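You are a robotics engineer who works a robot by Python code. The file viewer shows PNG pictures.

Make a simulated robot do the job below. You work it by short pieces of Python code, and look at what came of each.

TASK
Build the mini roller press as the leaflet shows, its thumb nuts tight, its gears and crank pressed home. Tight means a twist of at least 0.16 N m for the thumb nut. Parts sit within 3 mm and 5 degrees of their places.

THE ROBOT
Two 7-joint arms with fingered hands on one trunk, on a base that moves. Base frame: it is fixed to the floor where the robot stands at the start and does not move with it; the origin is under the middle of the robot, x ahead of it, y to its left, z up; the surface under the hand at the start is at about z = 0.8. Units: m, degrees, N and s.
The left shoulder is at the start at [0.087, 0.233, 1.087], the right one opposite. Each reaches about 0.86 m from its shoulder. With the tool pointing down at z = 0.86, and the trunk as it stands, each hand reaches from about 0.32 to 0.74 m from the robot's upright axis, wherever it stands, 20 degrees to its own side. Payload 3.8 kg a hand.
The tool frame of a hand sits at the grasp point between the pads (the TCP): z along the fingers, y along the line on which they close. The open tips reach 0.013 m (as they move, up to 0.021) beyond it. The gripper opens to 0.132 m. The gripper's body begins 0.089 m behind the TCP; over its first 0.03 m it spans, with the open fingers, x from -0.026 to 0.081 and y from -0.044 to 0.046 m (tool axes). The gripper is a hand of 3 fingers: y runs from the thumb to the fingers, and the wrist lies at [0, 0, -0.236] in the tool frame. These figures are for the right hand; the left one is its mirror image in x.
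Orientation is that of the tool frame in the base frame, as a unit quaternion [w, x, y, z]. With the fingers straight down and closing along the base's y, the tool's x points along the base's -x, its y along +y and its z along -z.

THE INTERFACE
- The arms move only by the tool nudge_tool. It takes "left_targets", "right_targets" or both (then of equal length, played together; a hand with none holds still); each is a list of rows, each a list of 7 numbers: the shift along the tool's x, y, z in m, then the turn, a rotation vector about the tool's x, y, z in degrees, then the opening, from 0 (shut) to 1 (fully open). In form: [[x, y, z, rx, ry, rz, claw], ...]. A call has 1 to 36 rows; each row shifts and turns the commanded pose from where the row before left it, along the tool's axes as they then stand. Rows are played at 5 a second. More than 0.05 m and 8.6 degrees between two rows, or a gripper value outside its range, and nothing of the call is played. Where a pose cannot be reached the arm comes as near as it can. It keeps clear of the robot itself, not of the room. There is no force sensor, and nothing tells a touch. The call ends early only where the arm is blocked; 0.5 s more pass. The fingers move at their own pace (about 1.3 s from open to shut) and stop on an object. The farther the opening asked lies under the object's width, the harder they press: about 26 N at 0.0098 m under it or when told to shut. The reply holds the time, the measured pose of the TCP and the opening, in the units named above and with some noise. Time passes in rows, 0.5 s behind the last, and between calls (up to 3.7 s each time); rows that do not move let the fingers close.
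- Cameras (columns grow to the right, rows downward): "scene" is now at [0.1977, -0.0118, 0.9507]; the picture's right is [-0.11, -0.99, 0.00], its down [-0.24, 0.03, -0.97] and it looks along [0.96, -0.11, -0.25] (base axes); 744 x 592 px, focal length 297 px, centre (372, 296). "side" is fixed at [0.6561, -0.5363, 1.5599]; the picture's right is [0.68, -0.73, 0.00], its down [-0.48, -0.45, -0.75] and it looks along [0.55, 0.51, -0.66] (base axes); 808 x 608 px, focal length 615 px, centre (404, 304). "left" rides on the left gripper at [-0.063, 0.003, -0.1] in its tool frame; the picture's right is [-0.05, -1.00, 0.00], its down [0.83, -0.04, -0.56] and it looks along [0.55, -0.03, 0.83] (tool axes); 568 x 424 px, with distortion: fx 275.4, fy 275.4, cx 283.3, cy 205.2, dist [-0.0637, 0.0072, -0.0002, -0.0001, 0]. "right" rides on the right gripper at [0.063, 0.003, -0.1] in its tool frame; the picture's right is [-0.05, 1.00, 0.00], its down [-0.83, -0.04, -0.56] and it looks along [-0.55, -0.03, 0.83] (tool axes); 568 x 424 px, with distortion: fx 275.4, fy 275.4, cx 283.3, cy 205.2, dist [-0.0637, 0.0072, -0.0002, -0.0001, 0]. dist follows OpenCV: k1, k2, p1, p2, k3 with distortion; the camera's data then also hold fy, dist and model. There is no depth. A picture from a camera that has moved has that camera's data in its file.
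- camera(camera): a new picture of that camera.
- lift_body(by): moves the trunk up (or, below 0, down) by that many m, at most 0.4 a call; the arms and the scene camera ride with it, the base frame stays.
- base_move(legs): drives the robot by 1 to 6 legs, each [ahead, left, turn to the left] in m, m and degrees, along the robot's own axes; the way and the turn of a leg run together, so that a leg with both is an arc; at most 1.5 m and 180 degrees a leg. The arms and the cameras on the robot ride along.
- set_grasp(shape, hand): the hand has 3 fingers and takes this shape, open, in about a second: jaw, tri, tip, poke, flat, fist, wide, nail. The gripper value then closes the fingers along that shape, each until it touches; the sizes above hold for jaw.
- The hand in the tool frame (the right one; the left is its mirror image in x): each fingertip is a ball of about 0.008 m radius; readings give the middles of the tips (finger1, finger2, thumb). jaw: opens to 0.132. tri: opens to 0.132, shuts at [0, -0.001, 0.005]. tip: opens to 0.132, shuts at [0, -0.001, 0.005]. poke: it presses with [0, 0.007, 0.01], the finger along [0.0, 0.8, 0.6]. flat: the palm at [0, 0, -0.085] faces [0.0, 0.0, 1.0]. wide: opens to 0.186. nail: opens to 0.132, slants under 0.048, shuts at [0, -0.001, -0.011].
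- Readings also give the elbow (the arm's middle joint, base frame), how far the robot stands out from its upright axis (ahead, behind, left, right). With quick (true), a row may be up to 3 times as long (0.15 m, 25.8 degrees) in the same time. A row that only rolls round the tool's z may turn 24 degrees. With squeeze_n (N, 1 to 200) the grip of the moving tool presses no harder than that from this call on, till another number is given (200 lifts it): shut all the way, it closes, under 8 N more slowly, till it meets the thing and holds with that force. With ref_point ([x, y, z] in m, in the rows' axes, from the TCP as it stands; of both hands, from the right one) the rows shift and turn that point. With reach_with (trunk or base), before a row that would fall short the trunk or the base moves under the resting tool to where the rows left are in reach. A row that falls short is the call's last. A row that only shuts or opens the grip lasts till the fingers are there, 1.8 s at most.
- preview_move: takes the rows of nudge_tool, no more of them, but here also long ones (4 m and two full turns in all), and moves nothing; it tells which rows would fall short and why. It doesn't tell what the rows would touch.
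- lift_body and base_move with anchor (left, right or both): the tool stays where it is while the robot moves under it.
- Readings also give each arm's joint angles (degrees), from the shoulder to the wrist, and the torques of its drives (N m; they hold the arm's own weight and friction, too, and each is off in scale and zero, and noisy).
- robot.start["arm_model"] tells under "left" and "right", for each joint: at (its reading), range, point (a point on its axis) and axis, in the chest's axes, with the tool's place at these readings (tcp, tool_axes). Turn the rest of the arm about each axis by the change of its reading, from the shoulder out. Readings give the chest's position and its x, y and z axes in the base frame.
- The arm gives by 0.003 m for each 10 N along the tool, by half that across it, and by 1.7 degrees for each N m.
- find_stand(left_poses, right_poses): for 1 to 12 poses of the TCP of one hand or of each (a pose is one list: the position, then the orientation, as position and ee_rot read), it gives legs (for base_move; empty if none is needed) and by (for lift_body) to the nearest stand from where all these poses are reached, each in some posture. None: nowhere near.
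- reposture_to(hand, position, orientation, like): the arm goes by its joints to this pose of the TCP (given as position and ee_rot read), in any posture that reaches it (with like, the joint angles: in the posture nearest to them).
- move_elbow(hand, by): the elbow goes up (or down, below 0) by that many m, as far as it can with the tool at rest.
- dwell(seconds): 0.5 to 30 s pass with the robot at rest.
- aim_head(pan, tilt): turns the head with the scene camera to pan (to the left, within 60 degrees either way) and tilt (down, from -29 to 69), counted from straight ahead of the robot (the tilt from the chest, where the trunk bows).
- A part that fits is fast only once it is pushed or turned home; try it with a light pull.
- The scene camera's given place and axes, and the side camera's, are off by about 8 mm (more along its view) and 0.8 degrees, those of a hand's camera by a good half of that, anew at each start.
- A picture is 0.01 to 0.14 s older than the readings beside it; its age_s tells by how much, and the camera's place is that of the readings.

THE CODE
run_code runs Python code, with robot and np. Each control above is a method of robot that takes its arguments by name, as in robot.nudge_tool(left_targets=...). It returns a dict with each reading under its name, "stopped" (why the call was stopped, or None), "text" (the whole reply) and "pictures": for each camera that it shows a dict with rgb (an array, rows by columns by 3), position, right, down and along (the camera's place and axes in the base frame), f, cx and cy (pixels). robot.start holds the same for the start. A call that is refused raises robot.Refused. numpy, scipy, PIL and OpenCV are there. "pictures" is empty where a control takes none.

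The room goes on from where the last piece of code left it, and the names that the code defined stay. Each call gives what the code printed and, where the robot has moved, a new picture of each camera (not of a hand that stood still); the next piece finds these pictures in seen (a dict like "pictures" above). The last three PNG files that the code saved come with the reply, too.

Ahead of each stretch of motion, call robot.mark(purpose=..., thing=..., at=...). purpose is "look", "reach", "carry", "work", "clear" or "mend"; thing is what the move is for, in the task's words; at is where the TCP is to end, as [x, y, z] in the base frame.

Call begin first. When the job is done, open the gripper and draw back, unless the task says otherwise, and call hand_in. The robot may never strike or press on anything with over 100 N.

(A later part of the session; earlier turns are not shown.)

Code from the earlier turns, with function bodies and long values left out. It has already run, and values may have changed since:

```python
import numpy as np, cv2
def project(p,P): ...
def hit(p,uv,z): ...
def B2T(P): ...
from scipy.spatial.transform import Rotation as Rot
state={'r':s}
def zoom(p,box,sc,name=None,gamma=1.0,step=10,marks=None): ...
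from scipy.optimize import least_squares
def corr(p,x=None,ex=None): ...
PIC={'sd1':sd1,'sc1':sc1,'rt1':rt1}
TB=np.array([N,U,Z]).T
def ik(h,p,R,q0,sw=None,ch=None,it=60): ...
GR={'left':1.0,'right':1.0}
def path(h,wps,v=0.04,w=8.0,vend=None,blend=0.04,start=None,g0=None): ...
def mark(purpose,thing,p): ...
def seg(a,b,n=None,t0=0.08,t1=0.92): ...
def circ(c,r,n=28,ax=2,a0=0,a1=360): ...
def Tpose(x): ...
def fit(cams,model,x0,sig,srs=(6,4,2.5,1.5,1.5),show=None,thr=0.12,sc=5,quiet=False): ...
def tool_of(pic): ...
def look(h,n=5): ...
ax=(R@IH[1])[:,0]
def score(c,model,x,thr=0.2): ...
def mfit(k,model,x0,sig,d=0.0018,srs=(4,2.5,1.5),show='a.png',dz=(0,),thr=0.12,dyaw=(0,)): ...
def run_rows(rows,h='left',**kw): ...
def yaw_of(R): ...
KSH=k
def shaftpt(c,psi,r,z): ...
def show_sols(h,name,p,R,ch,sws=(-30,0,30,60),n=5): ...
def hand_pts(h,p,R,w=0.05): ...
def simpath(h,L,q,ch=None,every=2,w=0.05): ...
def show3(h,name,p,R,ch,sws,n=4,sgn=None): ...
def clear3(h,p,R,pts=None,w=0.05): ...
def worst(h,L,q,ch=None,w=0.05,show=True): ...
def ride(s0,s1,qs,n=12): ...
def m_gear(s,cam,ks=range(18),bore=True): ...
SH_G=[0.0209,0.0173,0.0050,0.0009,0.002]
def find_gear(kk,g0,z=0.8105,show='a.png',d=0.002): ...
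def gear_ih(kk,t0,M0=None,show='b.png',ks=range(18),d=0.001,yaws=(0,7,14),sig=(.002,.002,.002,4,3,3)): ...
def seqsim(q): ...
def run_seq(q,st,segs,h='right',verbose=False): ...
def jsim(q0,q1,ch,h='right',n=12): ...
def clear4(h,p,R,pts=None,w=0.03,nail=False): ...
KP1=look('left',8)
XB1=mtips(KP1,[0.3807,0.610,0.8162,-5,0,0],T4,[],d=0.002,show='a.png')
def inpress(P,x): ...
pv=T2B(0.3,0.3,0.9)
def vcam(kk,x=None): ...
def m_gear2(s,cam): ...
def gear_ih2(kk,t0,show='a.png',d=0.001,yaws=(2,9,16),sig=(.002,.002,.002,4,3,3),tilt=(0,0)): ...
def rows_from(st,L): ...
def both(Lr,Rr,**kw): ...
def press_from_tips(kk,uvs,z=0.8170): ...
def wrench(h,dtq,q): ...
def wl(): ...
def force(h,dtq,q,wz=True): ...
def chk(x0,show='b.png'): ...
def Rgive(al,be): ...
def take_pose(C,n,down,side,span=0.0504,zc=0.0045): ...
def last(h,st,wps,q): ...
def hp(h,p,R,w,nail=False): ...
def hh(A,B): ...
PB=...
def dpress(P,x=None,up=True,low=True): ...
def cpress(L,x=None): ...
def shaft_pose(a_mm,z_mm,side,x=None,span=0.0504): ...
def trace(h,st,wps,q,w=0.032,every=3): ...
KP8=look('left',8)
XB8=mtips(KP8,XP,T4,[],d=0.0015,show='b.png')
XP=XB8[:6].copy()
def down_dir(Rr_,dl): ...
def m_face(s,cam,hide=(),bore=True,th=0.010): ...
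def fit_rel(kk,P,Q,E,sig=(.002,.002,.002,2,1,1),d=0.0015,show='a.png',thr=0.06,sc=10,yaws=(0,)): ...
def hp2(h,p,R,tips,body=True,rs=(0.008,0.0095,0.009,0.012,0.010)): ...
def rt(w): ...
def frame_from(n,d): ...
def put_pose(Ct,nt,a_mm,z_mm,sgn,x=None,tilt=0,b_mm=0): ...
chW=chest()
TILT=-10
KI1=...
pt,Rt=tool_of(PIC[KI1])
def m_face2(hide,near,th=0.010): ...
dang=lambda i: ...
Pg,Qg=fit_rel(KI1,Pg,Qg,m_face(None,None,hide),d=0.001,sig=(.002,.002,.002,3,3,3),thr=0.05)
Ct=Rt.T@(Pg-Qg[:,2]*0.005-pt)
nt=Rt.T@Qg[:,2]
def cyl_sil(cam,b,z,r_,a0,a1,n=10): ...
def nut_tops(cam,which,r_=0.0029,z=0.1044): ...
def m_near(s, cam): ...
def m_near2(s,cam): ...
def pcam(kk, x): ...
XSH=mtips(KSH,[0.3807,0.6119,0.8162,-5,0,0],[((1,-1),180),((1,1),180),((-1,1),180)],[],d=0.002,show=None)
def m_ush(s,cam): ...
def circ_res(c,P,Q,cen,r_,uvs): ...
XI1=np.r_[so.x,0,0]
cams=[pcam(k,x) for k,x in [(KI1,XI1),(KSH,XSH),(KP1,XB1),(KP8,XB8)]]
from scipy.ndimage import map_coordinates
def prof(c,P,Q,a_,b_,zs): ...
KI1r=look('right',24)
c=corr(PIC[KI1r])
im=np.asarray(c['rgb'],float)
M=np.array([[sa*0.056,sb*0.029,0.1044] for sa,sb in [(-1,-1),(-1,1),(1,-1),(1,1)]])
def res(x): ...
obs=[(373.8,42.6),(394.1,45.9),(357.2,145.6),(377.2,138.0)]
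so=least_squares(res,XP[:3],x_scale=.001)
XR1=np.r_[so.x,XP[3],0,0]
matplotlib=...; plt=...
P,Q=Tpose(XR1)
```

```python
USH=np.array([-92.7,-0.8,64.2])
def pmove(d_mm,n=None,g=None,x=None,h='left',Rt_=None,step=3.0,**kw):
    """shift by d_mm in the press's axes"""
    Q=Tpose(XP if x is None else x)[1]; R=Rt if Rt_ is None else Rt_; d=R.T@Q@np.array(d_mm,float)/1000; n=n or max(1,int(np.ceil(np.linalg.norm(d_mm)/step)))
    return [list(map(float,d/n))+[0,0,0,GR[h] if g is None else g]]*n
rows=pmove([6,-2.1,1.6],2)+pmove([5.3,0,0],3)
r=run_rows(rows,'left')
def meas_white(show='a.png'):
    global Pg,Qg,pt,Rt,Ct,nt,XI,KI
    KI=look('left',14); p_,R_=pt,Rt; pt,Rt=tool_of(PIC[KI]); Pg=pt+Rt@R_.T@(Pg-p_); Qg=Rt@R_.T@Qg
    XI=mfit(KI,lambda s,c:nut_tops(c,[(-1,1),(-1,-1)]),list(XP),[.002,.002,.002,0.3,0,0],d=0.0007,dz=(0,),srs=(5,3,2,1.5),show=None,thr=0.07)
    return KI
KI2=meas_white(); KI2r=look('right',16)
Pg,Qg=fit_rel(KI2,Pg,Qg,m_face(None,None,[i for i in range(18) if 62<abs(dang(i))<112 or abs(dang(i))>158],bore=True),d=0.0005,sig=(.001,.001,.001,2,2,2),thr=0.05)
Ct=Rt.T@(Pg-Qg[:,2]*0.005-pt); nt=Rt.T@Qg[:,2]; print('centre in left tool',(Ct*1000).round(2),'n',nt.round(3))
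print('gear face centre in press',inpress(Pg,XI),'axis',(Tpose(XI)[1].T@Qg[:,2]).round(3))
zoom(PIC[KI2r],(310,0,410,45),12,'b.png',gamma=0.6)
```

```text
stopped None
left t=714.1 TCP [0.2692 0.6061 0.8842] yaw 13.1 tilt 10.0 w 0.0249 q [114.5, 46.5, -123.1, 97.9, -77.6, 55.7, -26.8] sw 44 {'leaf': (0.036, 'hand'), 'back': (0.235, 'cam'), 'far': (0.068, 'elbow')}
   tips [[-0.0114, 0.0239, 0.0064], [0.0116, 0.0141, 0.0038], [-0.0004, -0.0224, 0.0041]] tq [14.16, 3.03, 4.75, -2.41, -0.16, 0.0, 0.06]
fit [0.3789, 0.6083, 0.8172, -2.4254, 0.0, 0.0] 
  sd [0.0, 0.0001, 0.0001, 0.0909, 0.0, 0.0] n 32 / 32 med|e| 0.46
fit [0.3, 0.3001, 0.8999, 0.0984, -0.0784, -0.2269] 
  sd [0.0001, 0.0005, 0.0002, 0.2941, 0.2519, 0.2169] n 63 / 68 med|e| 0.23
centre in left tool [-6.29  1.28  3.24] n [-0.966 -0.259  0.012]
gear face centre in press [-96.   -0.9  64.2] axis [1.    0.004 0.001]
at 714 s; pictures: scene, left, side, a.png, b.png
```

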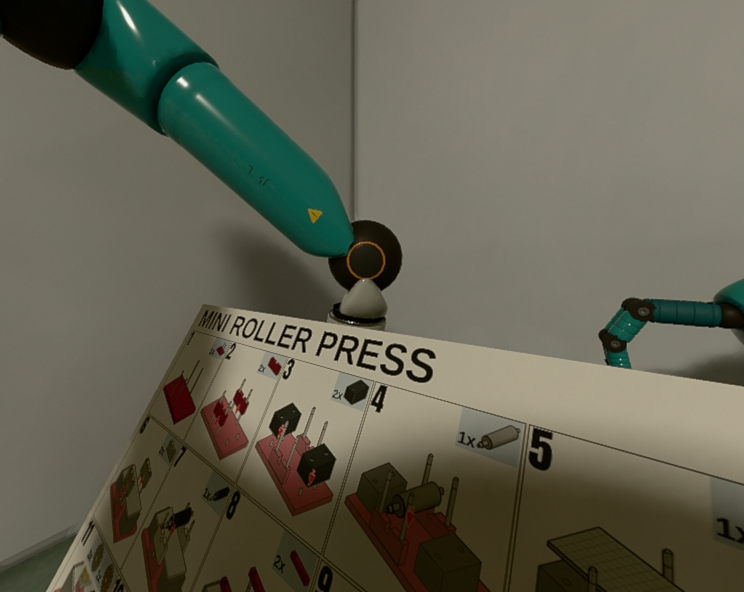

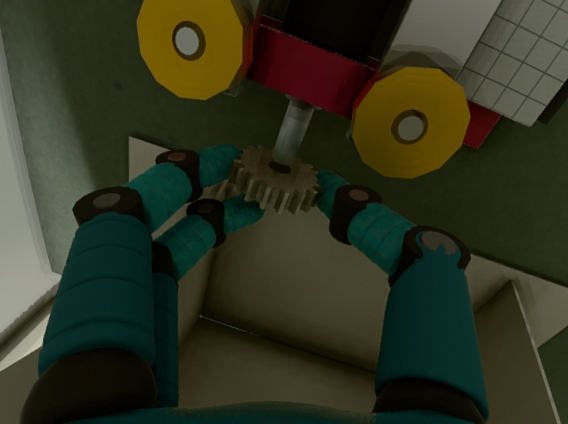

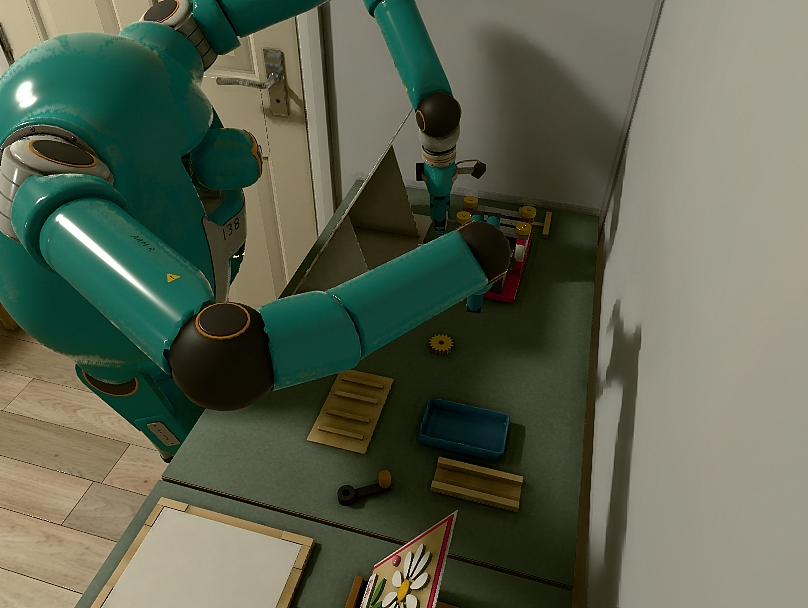

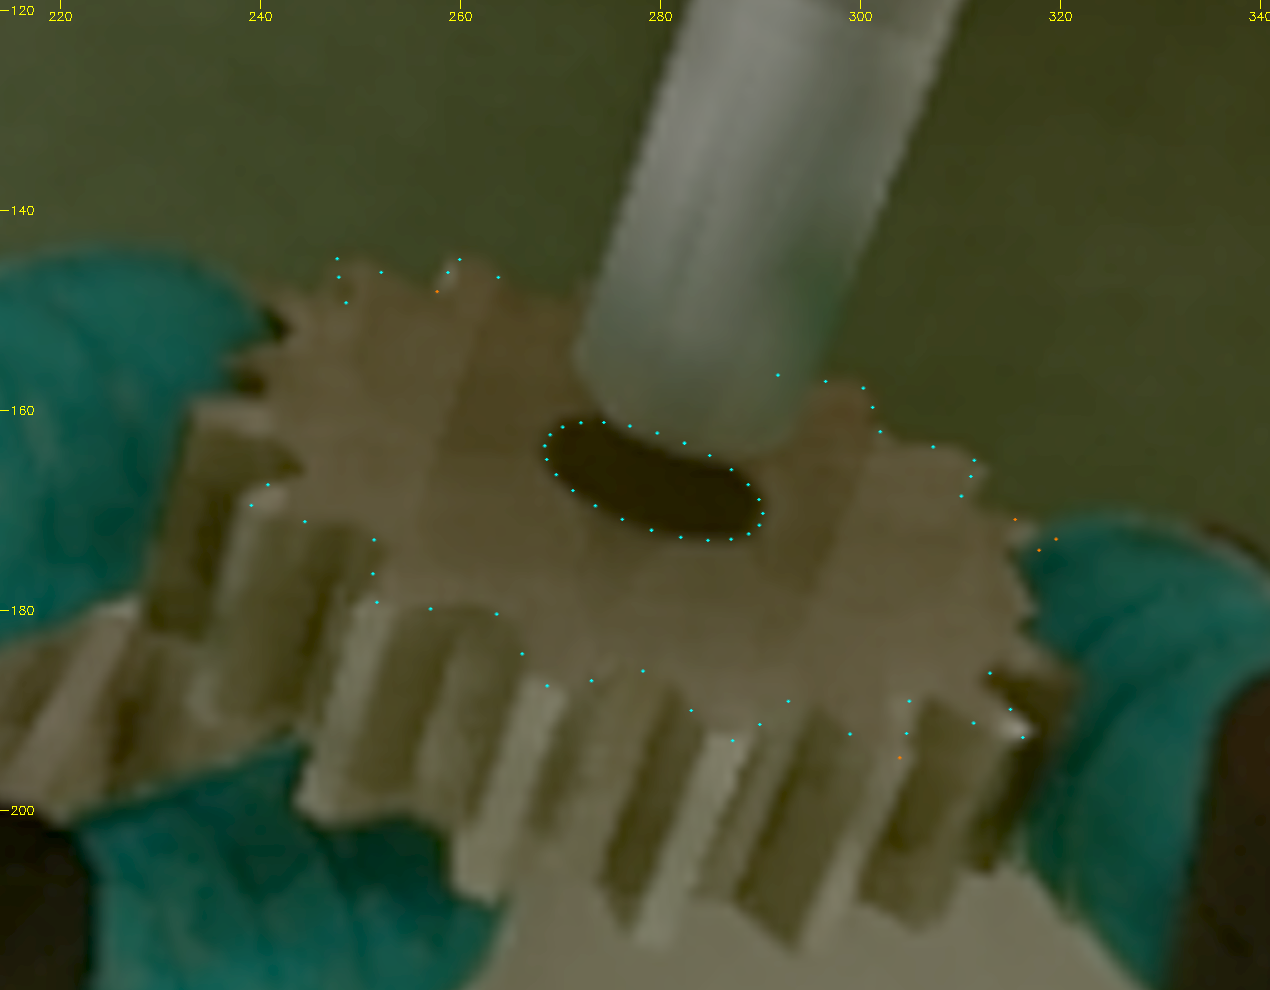

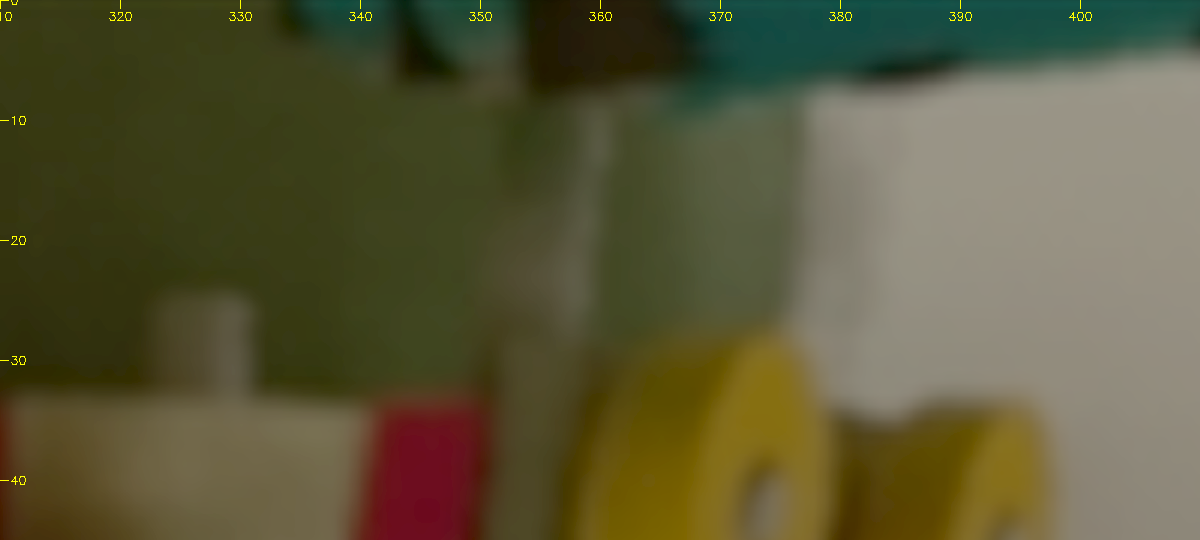

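```python
tq0=np.array(state['r']['left_joint torques'])
def FL():
    r=state['r']; f=force('left',np.array(r['left_joint torques'])-tq0,np.array(r['left_joint angles'])); return f[:2]
mark('work','white gear',put_pose(Ct,nt,-83,64.2,1,tilt=TILT)[0])
r=run_rows(pmove([7,0.1,0],7),'left'); print(FL())
def gear_now(hidebore=True):
    global Pg,Qg,Ct,nt
    k=meas_white()
    E=m_face(None,None,[i for i in range(18) if 62<abs(dang(i))<112 or abs(dang(i))>158],bore=False)
    Pg,Qg=fit_rel(k,Pg,Qg,E,d=0.0007,sig=(.001,.001,.001,3,3,3),thr=0.05)
    Ct=Rt.T@(Pg-Qg[:,2]*0.005-pt); nt=Rt.T@Qg[:,2]; print('centre in left tool',(Ct*1000).round(2),'n',nt.round(3))
    print('gear face centre in press',inpress(Pg,XI),'axis',(Tpose(XI)[1].T@Qg[:,2]).round(3)); return k
KI3=gear_now()
```

```text
stopped None
left t=715.8 TCP [0.2783 0.607  0.8833] yaw 13.1 tilt 10.0 w 0.0249 q [115.2, 45.7, -123.7, 96.2, -76.2, 55.5, -28.1] sw 45 {'leaf': (0.045, 'hand'), 'back': (0.225, 'cam'), 'far': (0.072, 'elbow')}
   tips [[-0.0114, 0.0239, 0.0064], [0.0116, 0.0141, 0.0038], [-0.0004, -0.0224, 0.0041]] tq [14.22, 2.91, 4.99, -2.96, -0.08, 0.09, -0.02]
(array([-0.1, -0. ,  0.6]), np.float64(-0.0))
fit [0.3782, 0.6065, 0.8164, -2.3821, 0.0, 0.0] 
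  sd [0.0001, 0.0001, 0.0001, 0.0991, 0.0, 0.0] n 32 / 32 med|e| 0.44
fit [0.3002, 0.3011, 0.8995, -0.3977, -0.4221, 0.0868] 
  sd [0.0001, 0.0006, 0.0003, 0.2898, 0.2717, 0.2215] n 40 / 44 med|e| 0.17
centre in left tool [-5.75  1.15  4.31] n [-0.968 -0.252  0.011]
gear face centre in press [-88.9  -0.7  62.9] axis [1.    0.012 0.002]
at 716 s; pictures: scene, left, side, a.png
```

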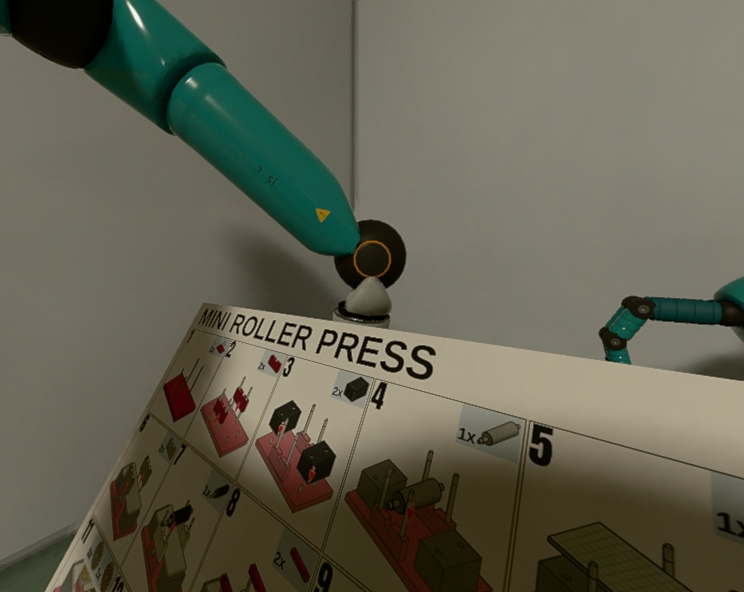

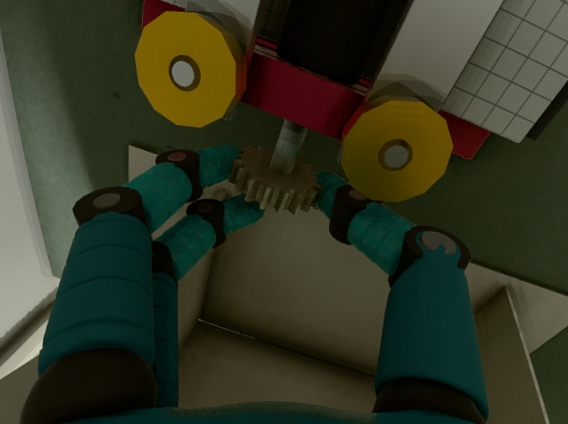

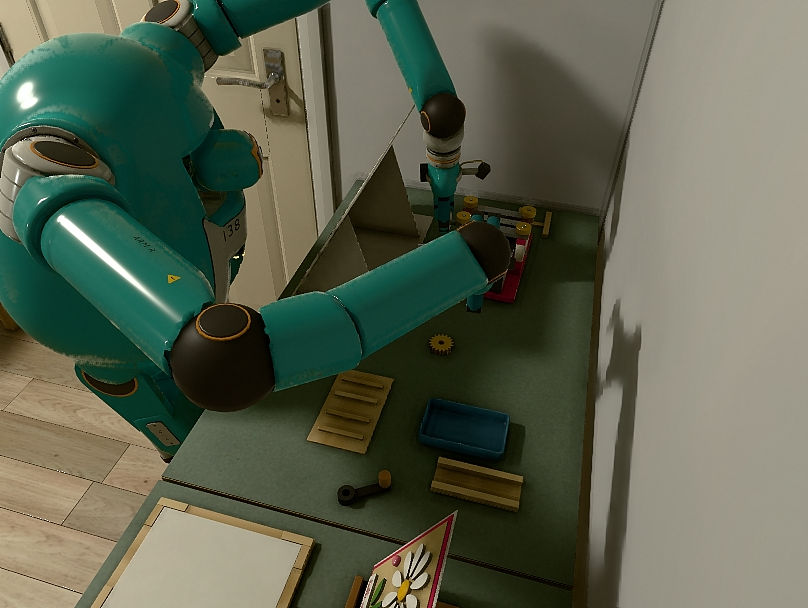

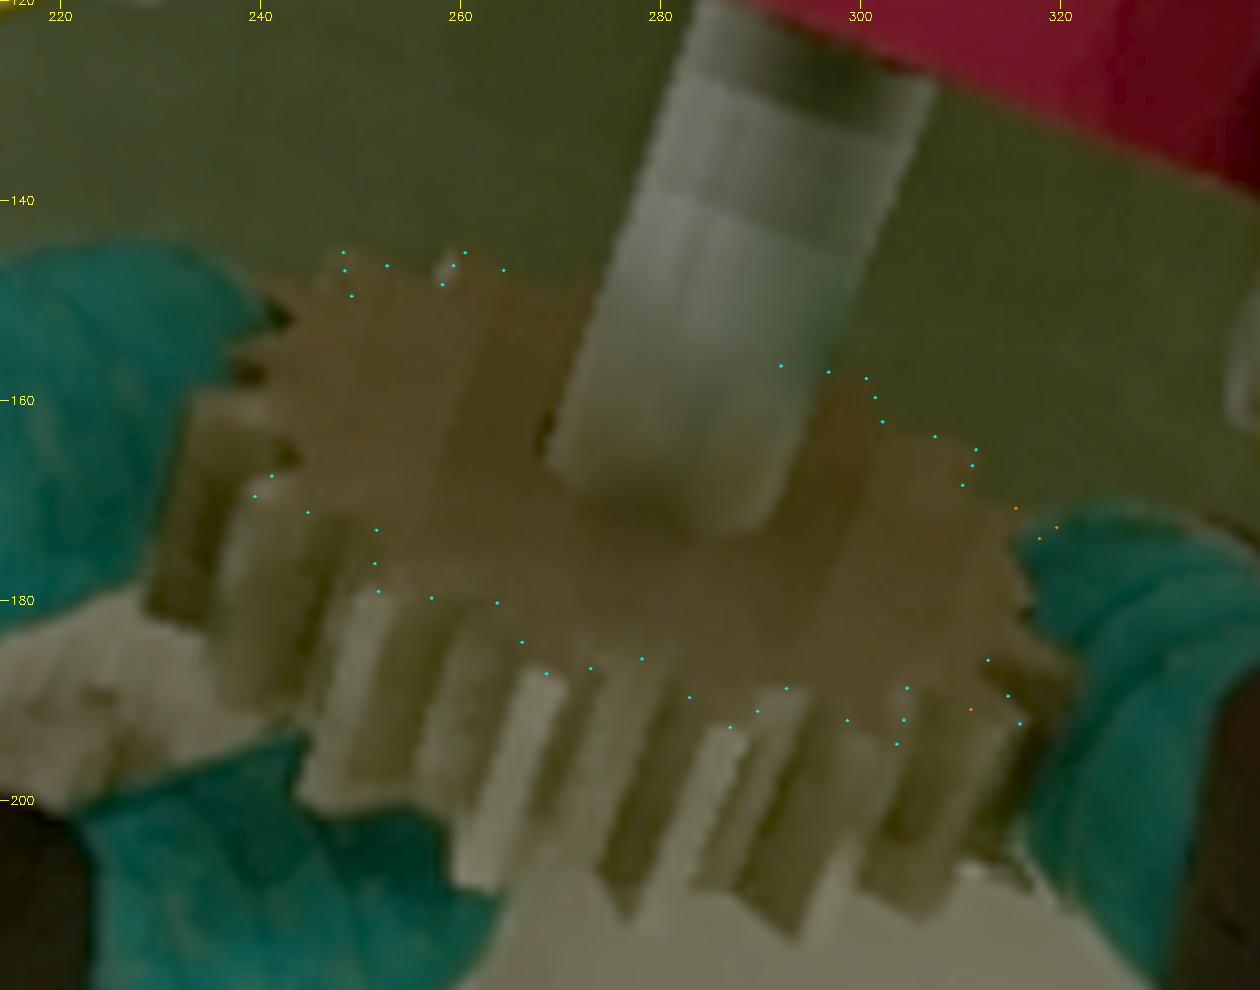

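```python
r=run_rows(pmove([10,0,0],5),'left'); print(FL())
KI4=gear_now()
c=corr(PIC[KI1]); print('collar',[inpress(hit(c,uv,XI1[2]+0.0642),XI1) for uv in [(299.3,66.5),(338.5,82.3),(301,62),(340,77)]])
def push_pose(a_ball,z_mm,sgn,side,span=0.031,tilt=0,lean=0,b_mm=0,x=None):
    yy=np.sqrt(span**2-0.012**2); w=yy-0.017; f=np.array([side*0.012,w/2+0.008,0.005]); t=np.array([0,-w/2-0.009,0.004])
    f2=f.copy(); t2=t.copy(); u=(f-t)/np.linalg.norm(f-t); n=np.cross(u,[0,0,1.]); n/=np.linalg.norm(n); n*=-np.sign(n[0])   # toward the camera side
    mid=(f+t)/2-sgn*n*(-0.0005)*0
    n=Rot.from_rotvec(u*np.radians(lean)).apply(n)
    p,R=put_pose(mid,n,a_ball,z_mm,sgn,x=x,tilt=tilt,b_mm=b_mm); return p,R,w/0.132,[[-0.012,f[1],0.005],[0.012,f[1],0.005],t]
for tl in(-10,-20):
  for ln in (0,-4,4):
    p,R,g,tp=push_pose(-85,64.2,1,-1,tilt=tl,lean=ln,b_mm=-0.8); H=hp2('left',p,R,tp)
    q,e,pts=ik('left',p,R,np.array(state['r']['left_joint angles']),None,chW)
    p2_,_,_,_=push_pose(-101,64.2,1,-1,tilt=tl,lean=ln,b_mm=-0.8); q2,e,pts2=ik('left',p2_,R,q,None,chW)
    print(tl,ln,round(g,3),'wrist',B2T(p-0.236*R[:,2]).round(3),cpress([l for l in H if l[2] not in('tip','dl')]),clear3('left',p2_,R,pts2,0.012)['leaf'],yaw_of(R).round(1))
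```

```text
stopped None
left t=717.2 TCP [0.2874 0.6062 0.8834] yaw 13.1 tilt 10.1 w 0.0249 q [114.5, 44.8, -122.9, 93.7, -75.2, 56.3, -29.7] sw 45 {'leaf': (0.054, 'hand'), 'back': (0.216, 'cam'), 'far': (0.076, 'elbow')}
   tips [[-0.0114, 0.0239, 0.0064], [0.0116, 0.0141, 0.0038], [-0.0004, -0.0224, 0.0041]] tq [14.73, 3.14, 5.38, -3.25, -0.12, -0.03, -0.03]
(array([ 0.4, -0.2,  1.3]), np.float64(0.02))
fit [0.3771, 0.6071, 0.8165, -2.4022, 0.0, 0.0] 
  sd [0.0001, 0.0001, 0.0001, 0.1098, 0.0, 0.0] n 32 / 32 med|e| 0.42
fit [0.3001, 0.2997, 0.9002, -0.1099, 0.2331, -0.6443] 
  sd [0.0001, 0.0006, 0.0003, 0.2938, 0.2891, 0.2248] n 39 / 44 med|e| 0.18
centre in left tool [-5.9   1.08  3.98] n [-0.966 -0.256  0.022]
gear face centre in press [-79.2  -0.8  63.6] axis [ 1.    0.01 -0.01]
collar [array([-66.8,   6.7,  64.2]), array([-67. ,  -8.5,  64.2]), array([-65.2,   6.6,  64.2]), array([-65.1,  -8.3,  64.2])]
Traceback (most recent call last):
  File "code371", line 15, in <module>
    print(tl,ln,round(g,3),'wrist',B2T(p-0.236*R[:,2]).round(3),cpress([l for l in H if l[2] not in('tip','dl')]),clear3('left',p2_,R,pts2,0.012)['leaf'],yaw_of(R).round(1))
                                                                                                                                                          ^^^^^^^^^^^^^^^
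AttributeError: 'float' object has no attribute 'round'
at 717 s; pictures: scene, left, side, a.png
```

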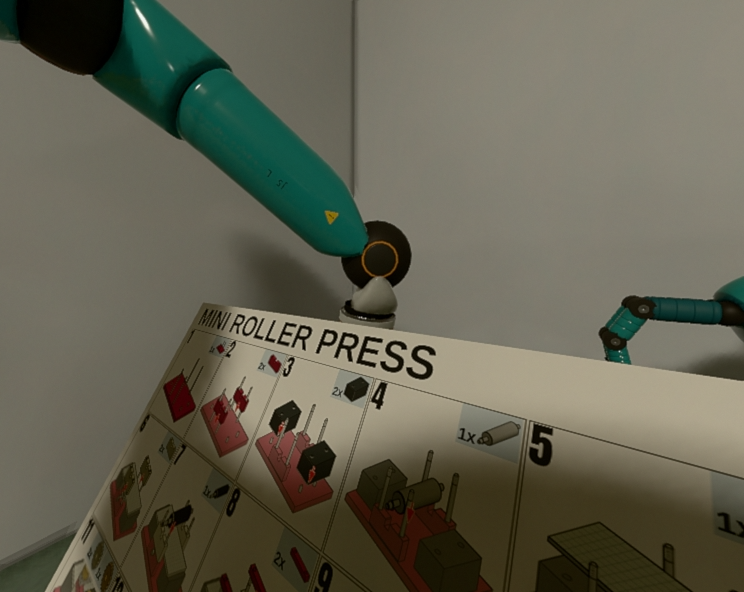

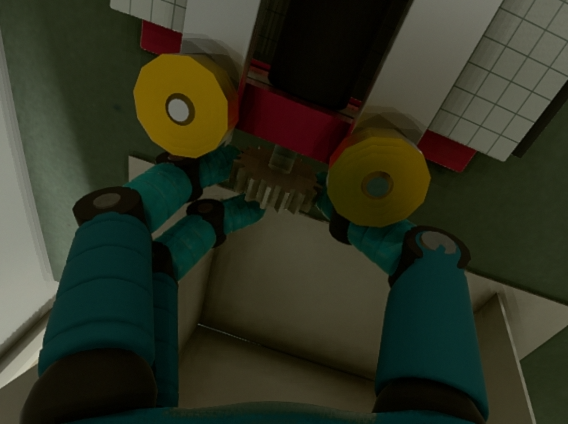

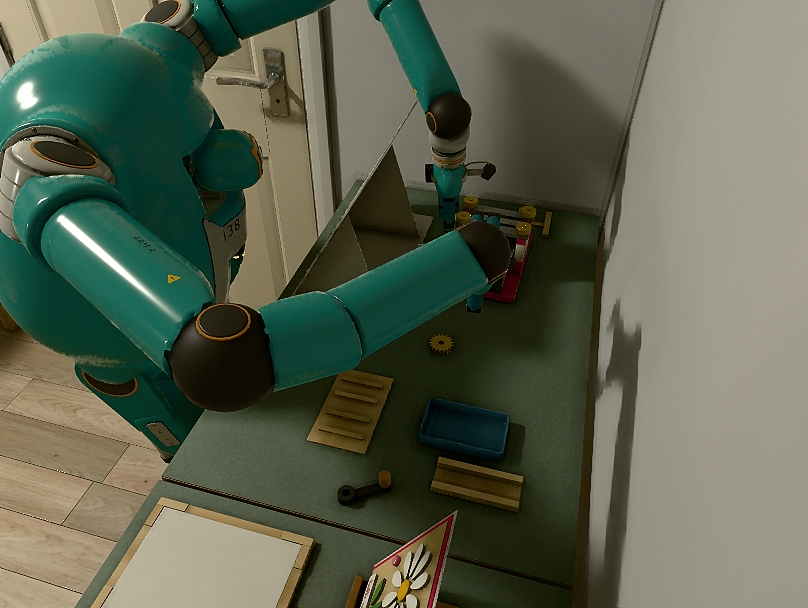

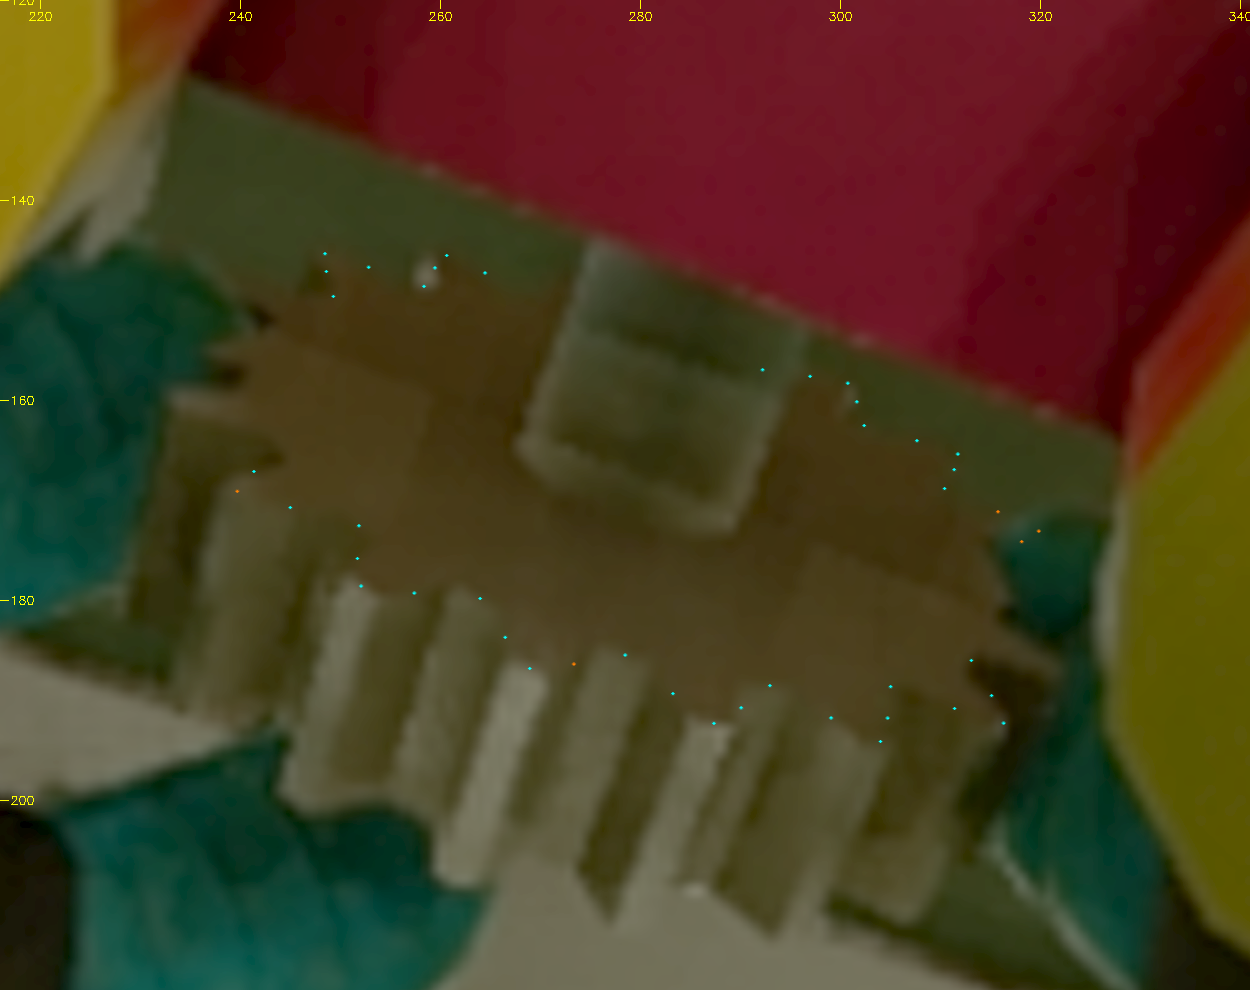

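```python
PB['frame']=((-64.5,-39,0),(64.5,39,81.5))
qL=np.array(state['r']['left_joint angles'])
for tl in(-10,-20):
  for ln in (0,-4,4):
    p,R,g,tp=push_pose(-84,64.2,1,-1,tilt=tl,lean=ln,b_mm=-0.8); H=hp2('left',p,R,tp)
    p2_,_,_,_=push_pose(-100,64.2,1,-1,tilt=tl,lean=ln,b_mm=-0.8); q2,e,pts2=ik('left',p2_,R,qL,None,chW)
    print(tl,ln,round(g,3),'wrist',B2T(p-0.236*R[:,2]).round(3),cpress([l for l in H if l[2] not in('tip','dl')]),clear3('left',p2_,R,pts2,0.012)['leaf'],round(yaw_of(R),1),[inpress(p+R@np.array(t),XP) for t in tp])
def tips_w(w): return [[-0.012,w/2+0.008,0.005],[0.012,w/2+0.008,0.005],[0,-w/2-0.009,0.004]]
for w in (0.03,0.046,0.052): print(w,cpress(hp2('left',pt,Rt,tips_w(w))),[inpress(pt+Rt@np.array(t),XI) for t in tips_w(w)])
```

```text
-10 0 0.088 wrist [0.287 0.567 1.117] (-0.0003, 'nut', 'mid') (0.05, 'hand') 20.6 [array([-84. ,  14.6,  66.4]), array([-106.1,    5.4,   64.8]), array([-84. , -16.2,  62. ])]
-10 -4 0.088 wrist [0.304 0.566 1.117] (-0.002, 'nut', 'mid') (0.062, 'hand') 20.6 [array([-84. ,  14.6,  66.4]), array([-106.1,    5.2,   66.3]), array([-84. , -16.2,  62. ])]
-10 4 0.088 wrist [0.27  0.568 1.116] (0.0015, 'nut', 'mid') (0.037, 'hand') 20.6 [array([-84. ,  14.6,  66.4]), array([-106.1,    5.6,   63.3]), array([-84. , -16.2,  62. ])]
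-20 0 0.088 wrist [0.285 0.526 1.106] (0.0004, 'tie', 'mid') (0.048, 'hand') 21.6 [array([-84. ,  13.9,  69. ]), array([-106.1,    5.2,   65.9]), array([-84. , -15.5,  59.4])]
-20 -4 0.088 wrist [0.302 0.526 1.106] (-0.0015, 'tie', 'mid') (0.062, 'hand') 21.7 [array([-84. ,  13.9,  69. ]), array([-106.1,    4.7,   67.3]), array([-84. , -15.5,  59.4])]
-20 4 0.088 wrist [0.268 0.528 1.105] (0.0023, 'tie', 'mid') (0.034, 'hand') 21.5 [array([-84. ,  13.9,  69. ]), array([-106.1,    5.7,   64.4]), array([-84. , -15.5,  59.4])]
0.03 (0.0055, 'tie', 'mid') [array([-84. ,  21.7,  66.6]), array([-107.2,   15.6,   65.2]), array([-83.2, -26.2,  59.1])]
0.046 (0.0069, 'tie', 'dist') [array([-86.2,  29.3,  67.9]), array([-109.3,   23.2,   66.6]), array([-81.1, -33.8,  57.8])]
0.052 (0.0079, 'frame', 'dl') [array([-86.9,  32.2,  68.4]), array([-110.1,   26. ,   67.1]), array([-80.3, -36.7,  57.3])]
at 717 s; pictures: none, as the robot has not moved
```

```python
XPl=XI.copy()
pA,RA,gP,tpP=push_pose(-101.5,64.0,1,-1,tilt=-15,lean=5,b_mm=-0.5,x=XPl); pB,_,_,_=push_pose(-85,64.0,1,-1,tilt=-15,lean=5,b_mm=-0.5,x=XPl)
L=[(pt,Rt,0.30),(pt,Rt,0.36)]+path('left',[(pA,RA,0.34)],v=0.006,w=3.5,vend=0.003,start=(pt,Rt),g0=0.36)+[(pA,RA,0.2),(pA,RA,gP),(pA,RA,gP)]
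Pc,Qc=Tpose(XPl)
def gear_clear(p,R,g,af=-79.2,z=64.2):
    H=hp2('left',p,R,tips_w(g*0.132),False); T=(np.array([l[0] for l in H])-Pc)@Qc*1000; r_=np.array([l[1] for l in H])*1000
    return (np.hypot(np.maximum(np.hypot(T[:,1]+0.8,T[:,2]-z)-19,0),np.maximum(np.abs(T[:,0]-af+5)-5,0))-r_).min().round(1)
print([gear_clear(*l) for l in L]); print(min(cpress(hp2('left',p,R,tips_w(g*0.132))) for p,R,g in L))
r=run_rows(rows_from((pt,Rt),L),'left')
KI5=look('left',8); pt,Rt=tool_of(PIC[KI5]); XI=mfit(KI5,lambda s,c:nut_tops(c,[(-1,1),(-1,-1)]),list(XP),[.002,.002,.002,0.3,0,0],d=0.001,dz=(0,),srs=(5,3,2,1.5),show=None,thr=0.07)
print([inpress(pt+Rt@np.array(t),XI) for t in state['r']['left_fingertips']])
zoom(PIC[KI5],(150,60,430,260),4.5,'a.png',gamma=0.5)
```

```text
[np.float64(0.3), np.float64(4.1), np.float64(4.1), np.float64(5.0), np.float64(5.1), np.float64(4.7), np.float64(5.0), np.float64(1.9), np.float64(3.0), np.float64(3.0)]
(0.0058, 'ush', 'tip')
stopped None
left t=722.2 TCP [0.2689 0.6078 0.8843] yaw 20.8 tilt 15.8 w 0.0125 q [117.6, 44.6, -126.6, 102.8, -85.9, 53.7, -9.3] sw 48 {'leaf': (0.019, 'hand'), 'back': (0.246, 'cam'), 'far': (0.081, 'elbow')}
   tips [[-0.0127, 0.0131, 0.0043], [0.0115, 0.013, 0.0046], [-0.0006, -0.015, 0.0051]] tq [14.15, 3.4, 4.57, -2.62, -0.18, 0.1, 0.0]
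fit [0.3784, 0.6085, 0.8173, -2.2347, 0.0, 0.0] 
  sd [0.0, 0.0001, 0.0001, 0.0917, 0.0, 0.0] n 31 / 32 med|e| 0.43
[array([-100.7,   14.1,   68.6]), array([-122.9,    5.5,   64. ]), array([-101. ,  -15.3,   59.9])]
at 722 s; pictures: scene, left, side, a.png
```

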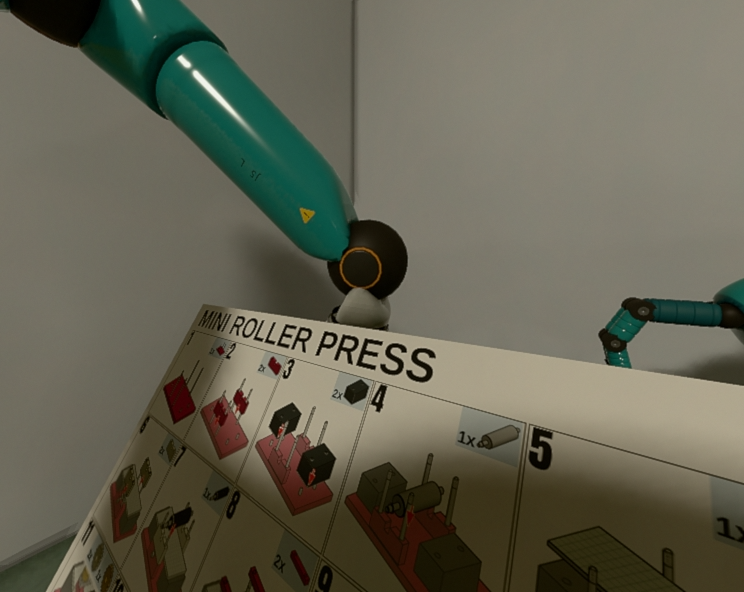

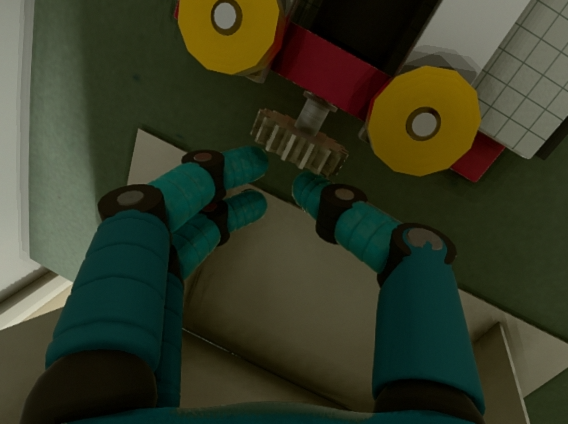

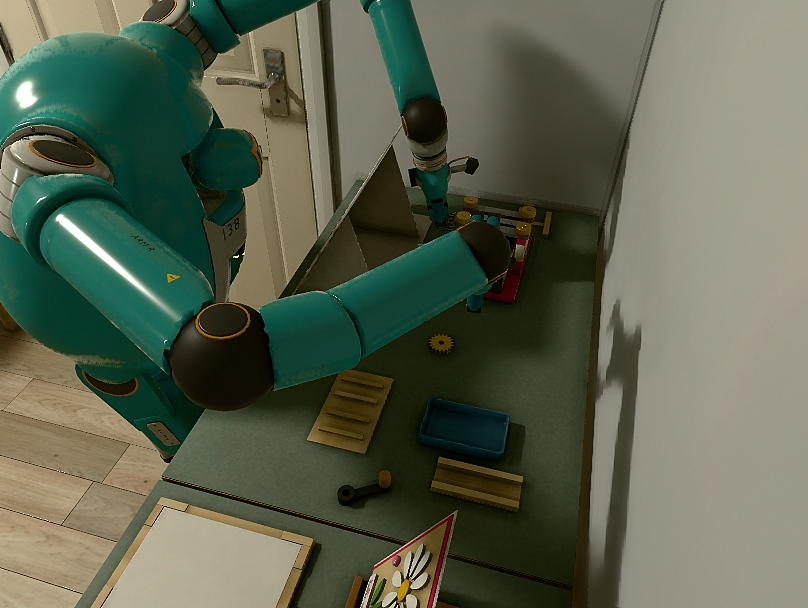

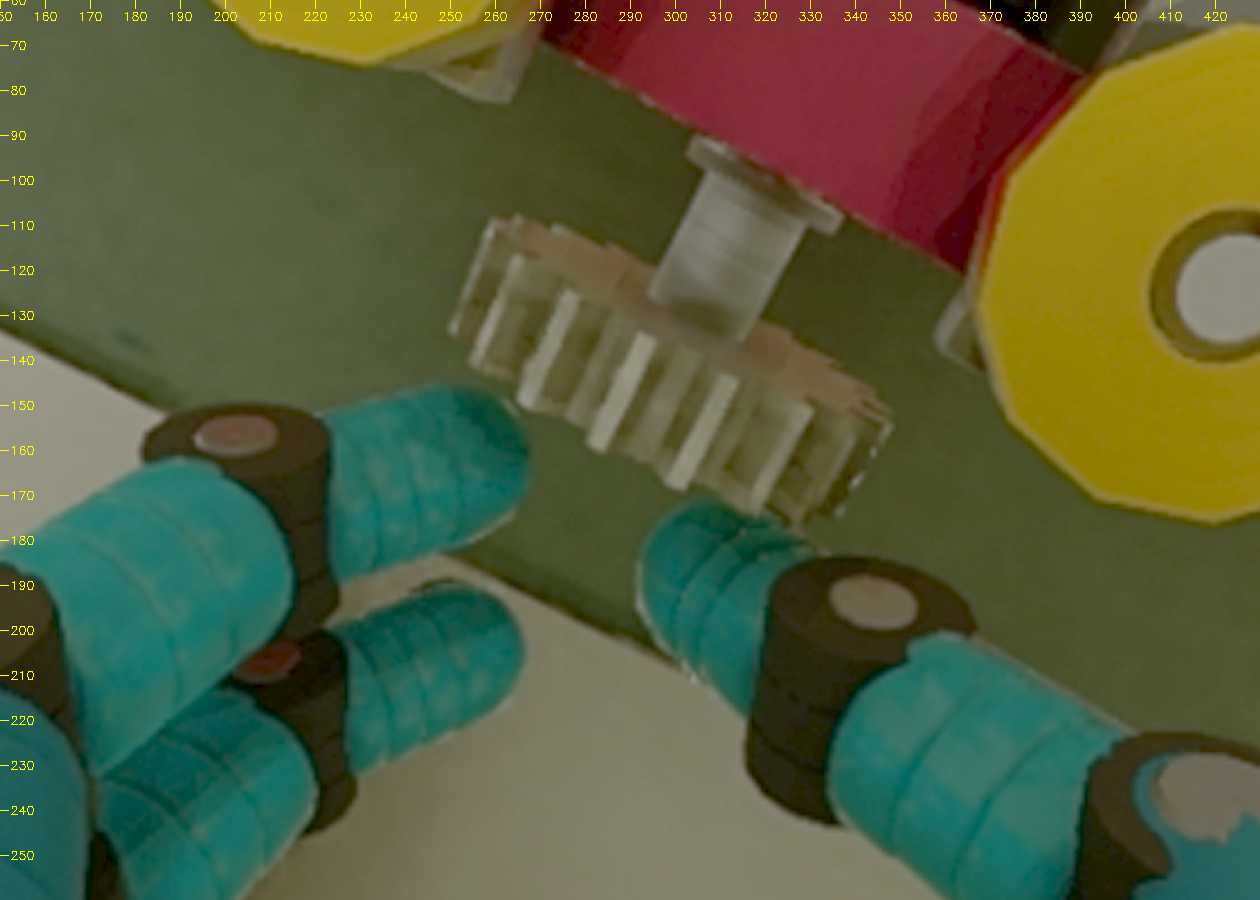

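```python
def m_teeth(ks,th=0.010):
    Rt_,Rr_,hb,wt,wr=SH_G[:5]; E=[]
    for i in ks:
        a=np.radians(20*i); M=np.array([[np.cos(a),-np.sin(a),0],[np.sin(a),np.cos(a),0],[0,0,1]])
        for z_ in(0,-th):
            E.append(seg(M@[Rt_,-wt,z_],M@[Rt_,wt,z_],1,0.5,0.5))
            for sg in(1,-1): E.append(seg(M@[Rr_,sg*wr,z_],M@[Rt_,sg*wt,z_],1,0.55,0.55))
            E.append(circ((0,0,z_),Rr_,1,2,20*i+10,20*i+10.01))
        for sg in(1,-1): E.append(seg(M@[Rt_,sg*wt,0],M@[Rt_,sg*wt,-th],3,0.2,0.8))
    return np.vstack(E)
def gear_axial(kk,x,a0,z_mm=64.2,b_mm=-0.8,ph=10,ks=(-2,-1,0,1),show='a.png',das=(-2,0,2),phs=(-6,0,6),sgn=1):
    """inner face a and tooth phase (angle of a tooth from straight up, toward +b)"""
    P0,Q0=Tpose(x); c=corr(PIC[kk]); Qn=Q0@np.array([[0,0,1.],[0,-1,0],[1,0,0]]).T if False else np.c_[Q0[:,2],-Q0[:,1],Q0[:,0]]
    Pn=P0+Q0@np.array([a0,b_mm,z_mm])/1000; A_=TB@Qn.T; cv=dict(c); cv['position']=pv+A_@(c['position']-Pn)
    for n in('right','down','along'): cv[n]=A_@np.asarray(c[n])
    E=m_teeth(ks); mdl=lambda s,c_:E; best=None; X0=B2T(pv)
    for da in das:
        for dp in phs:
            try: xx=fit([cv],mdl,np.r_[X0+[0,0,da/1000],-(ph+dp),0,0],[.0001,.0003,.002,4,0,0],srs=(3,2,1.2),quiet=True,thr=0.05)
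            except Exception: continue
            s=score(cv,mdl,xx)
            if best is None or s>best[0]: best=(s,xx)
    xx=fit([cv],mdl,best[1],[.0001,.0003,.002,4,0,0],srs=(1.5,1.2),show=show,sc=8,thr=0.05,quiet=True)
    a=a0+(xx[2]-X0[2])*1000; print('inner face a %.2f  b %.2f phase %.1f score %d/%d'%(a,b_mm-(xx[1]-X0[1])*1000,-xx[3],best[0],len(E))); return a,-xx[3]
gear_axial(KI5,XI,-79.2,ph=-10,show='b.png')
tq0=np.array(state['r']['left_joint torques'])
r=run_rows(pmove([16,-0.2,0],8),'left'); print(FL())
def look_press(x0=None,which=[(-1,1),(-1,-1)]):
    global pt,Rt,XI
    k=look('left',8); pt,Rt=tool_of(PIC[k]); XI=mfit(k,lambda s,c:nut_tops(c,which),list(XP),[.002,.002,.002,0.3,0,0],d=0.001,dz=(0,),srs=(5,3,2,1.5),show=None,thr=0.07)
    print('tips',[inpress(pt+Rt@np.array(t),XI).tolist() for t in state['r']['left_fingertips']]); return k
KI6=look_press(); gear_axial(KI6,XI,-68,ph=-10)
```

```text
inner face a -78.24  b -0.28 phase -17.6 score 35/56
stopped None
left t=724.2 TCP [0.284  0.6068 0.8843] yaw 20.8 tilt 15.8 w 0.012 q [116.4, 43.2, -125.5, 98.8, -84.2, 54.5, -12.1] sw 47 {'leaf': (0.034, 'hand'), 'back': (0.231, 'cam'), 'far': (0.086, 'elbow')}
   tips [[-0.0115, 0.0137, 0.0052], [0.0115, 0.013, 0.0046], [-0.0006, -0.015, 0.0051]] tq [14.25, 3.13, 4.95, -3.38, -0.22, 0.05, -0.03]
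(array([ 0.8, -0.1, -0. ]), np.float64(0.03))
fit [0.3769, 0.608, 0.8167, -2.5852, 0.0, 0.0] 
  sd [0.0001, 0.0001, 0.0001, 0.112, 0.0, 0.0] n 22 / 32 med|e| 0.55
tips [[-87.9, 14.5, 65.9], [-108.8, 5.5, 62.2], [-86.8, -15.2, 58.1]]
inner face a -68.49  b 1.86 phase -24.1 score 27/56
at 724 s; pictures: scene, left, side, b.png, a.png
```

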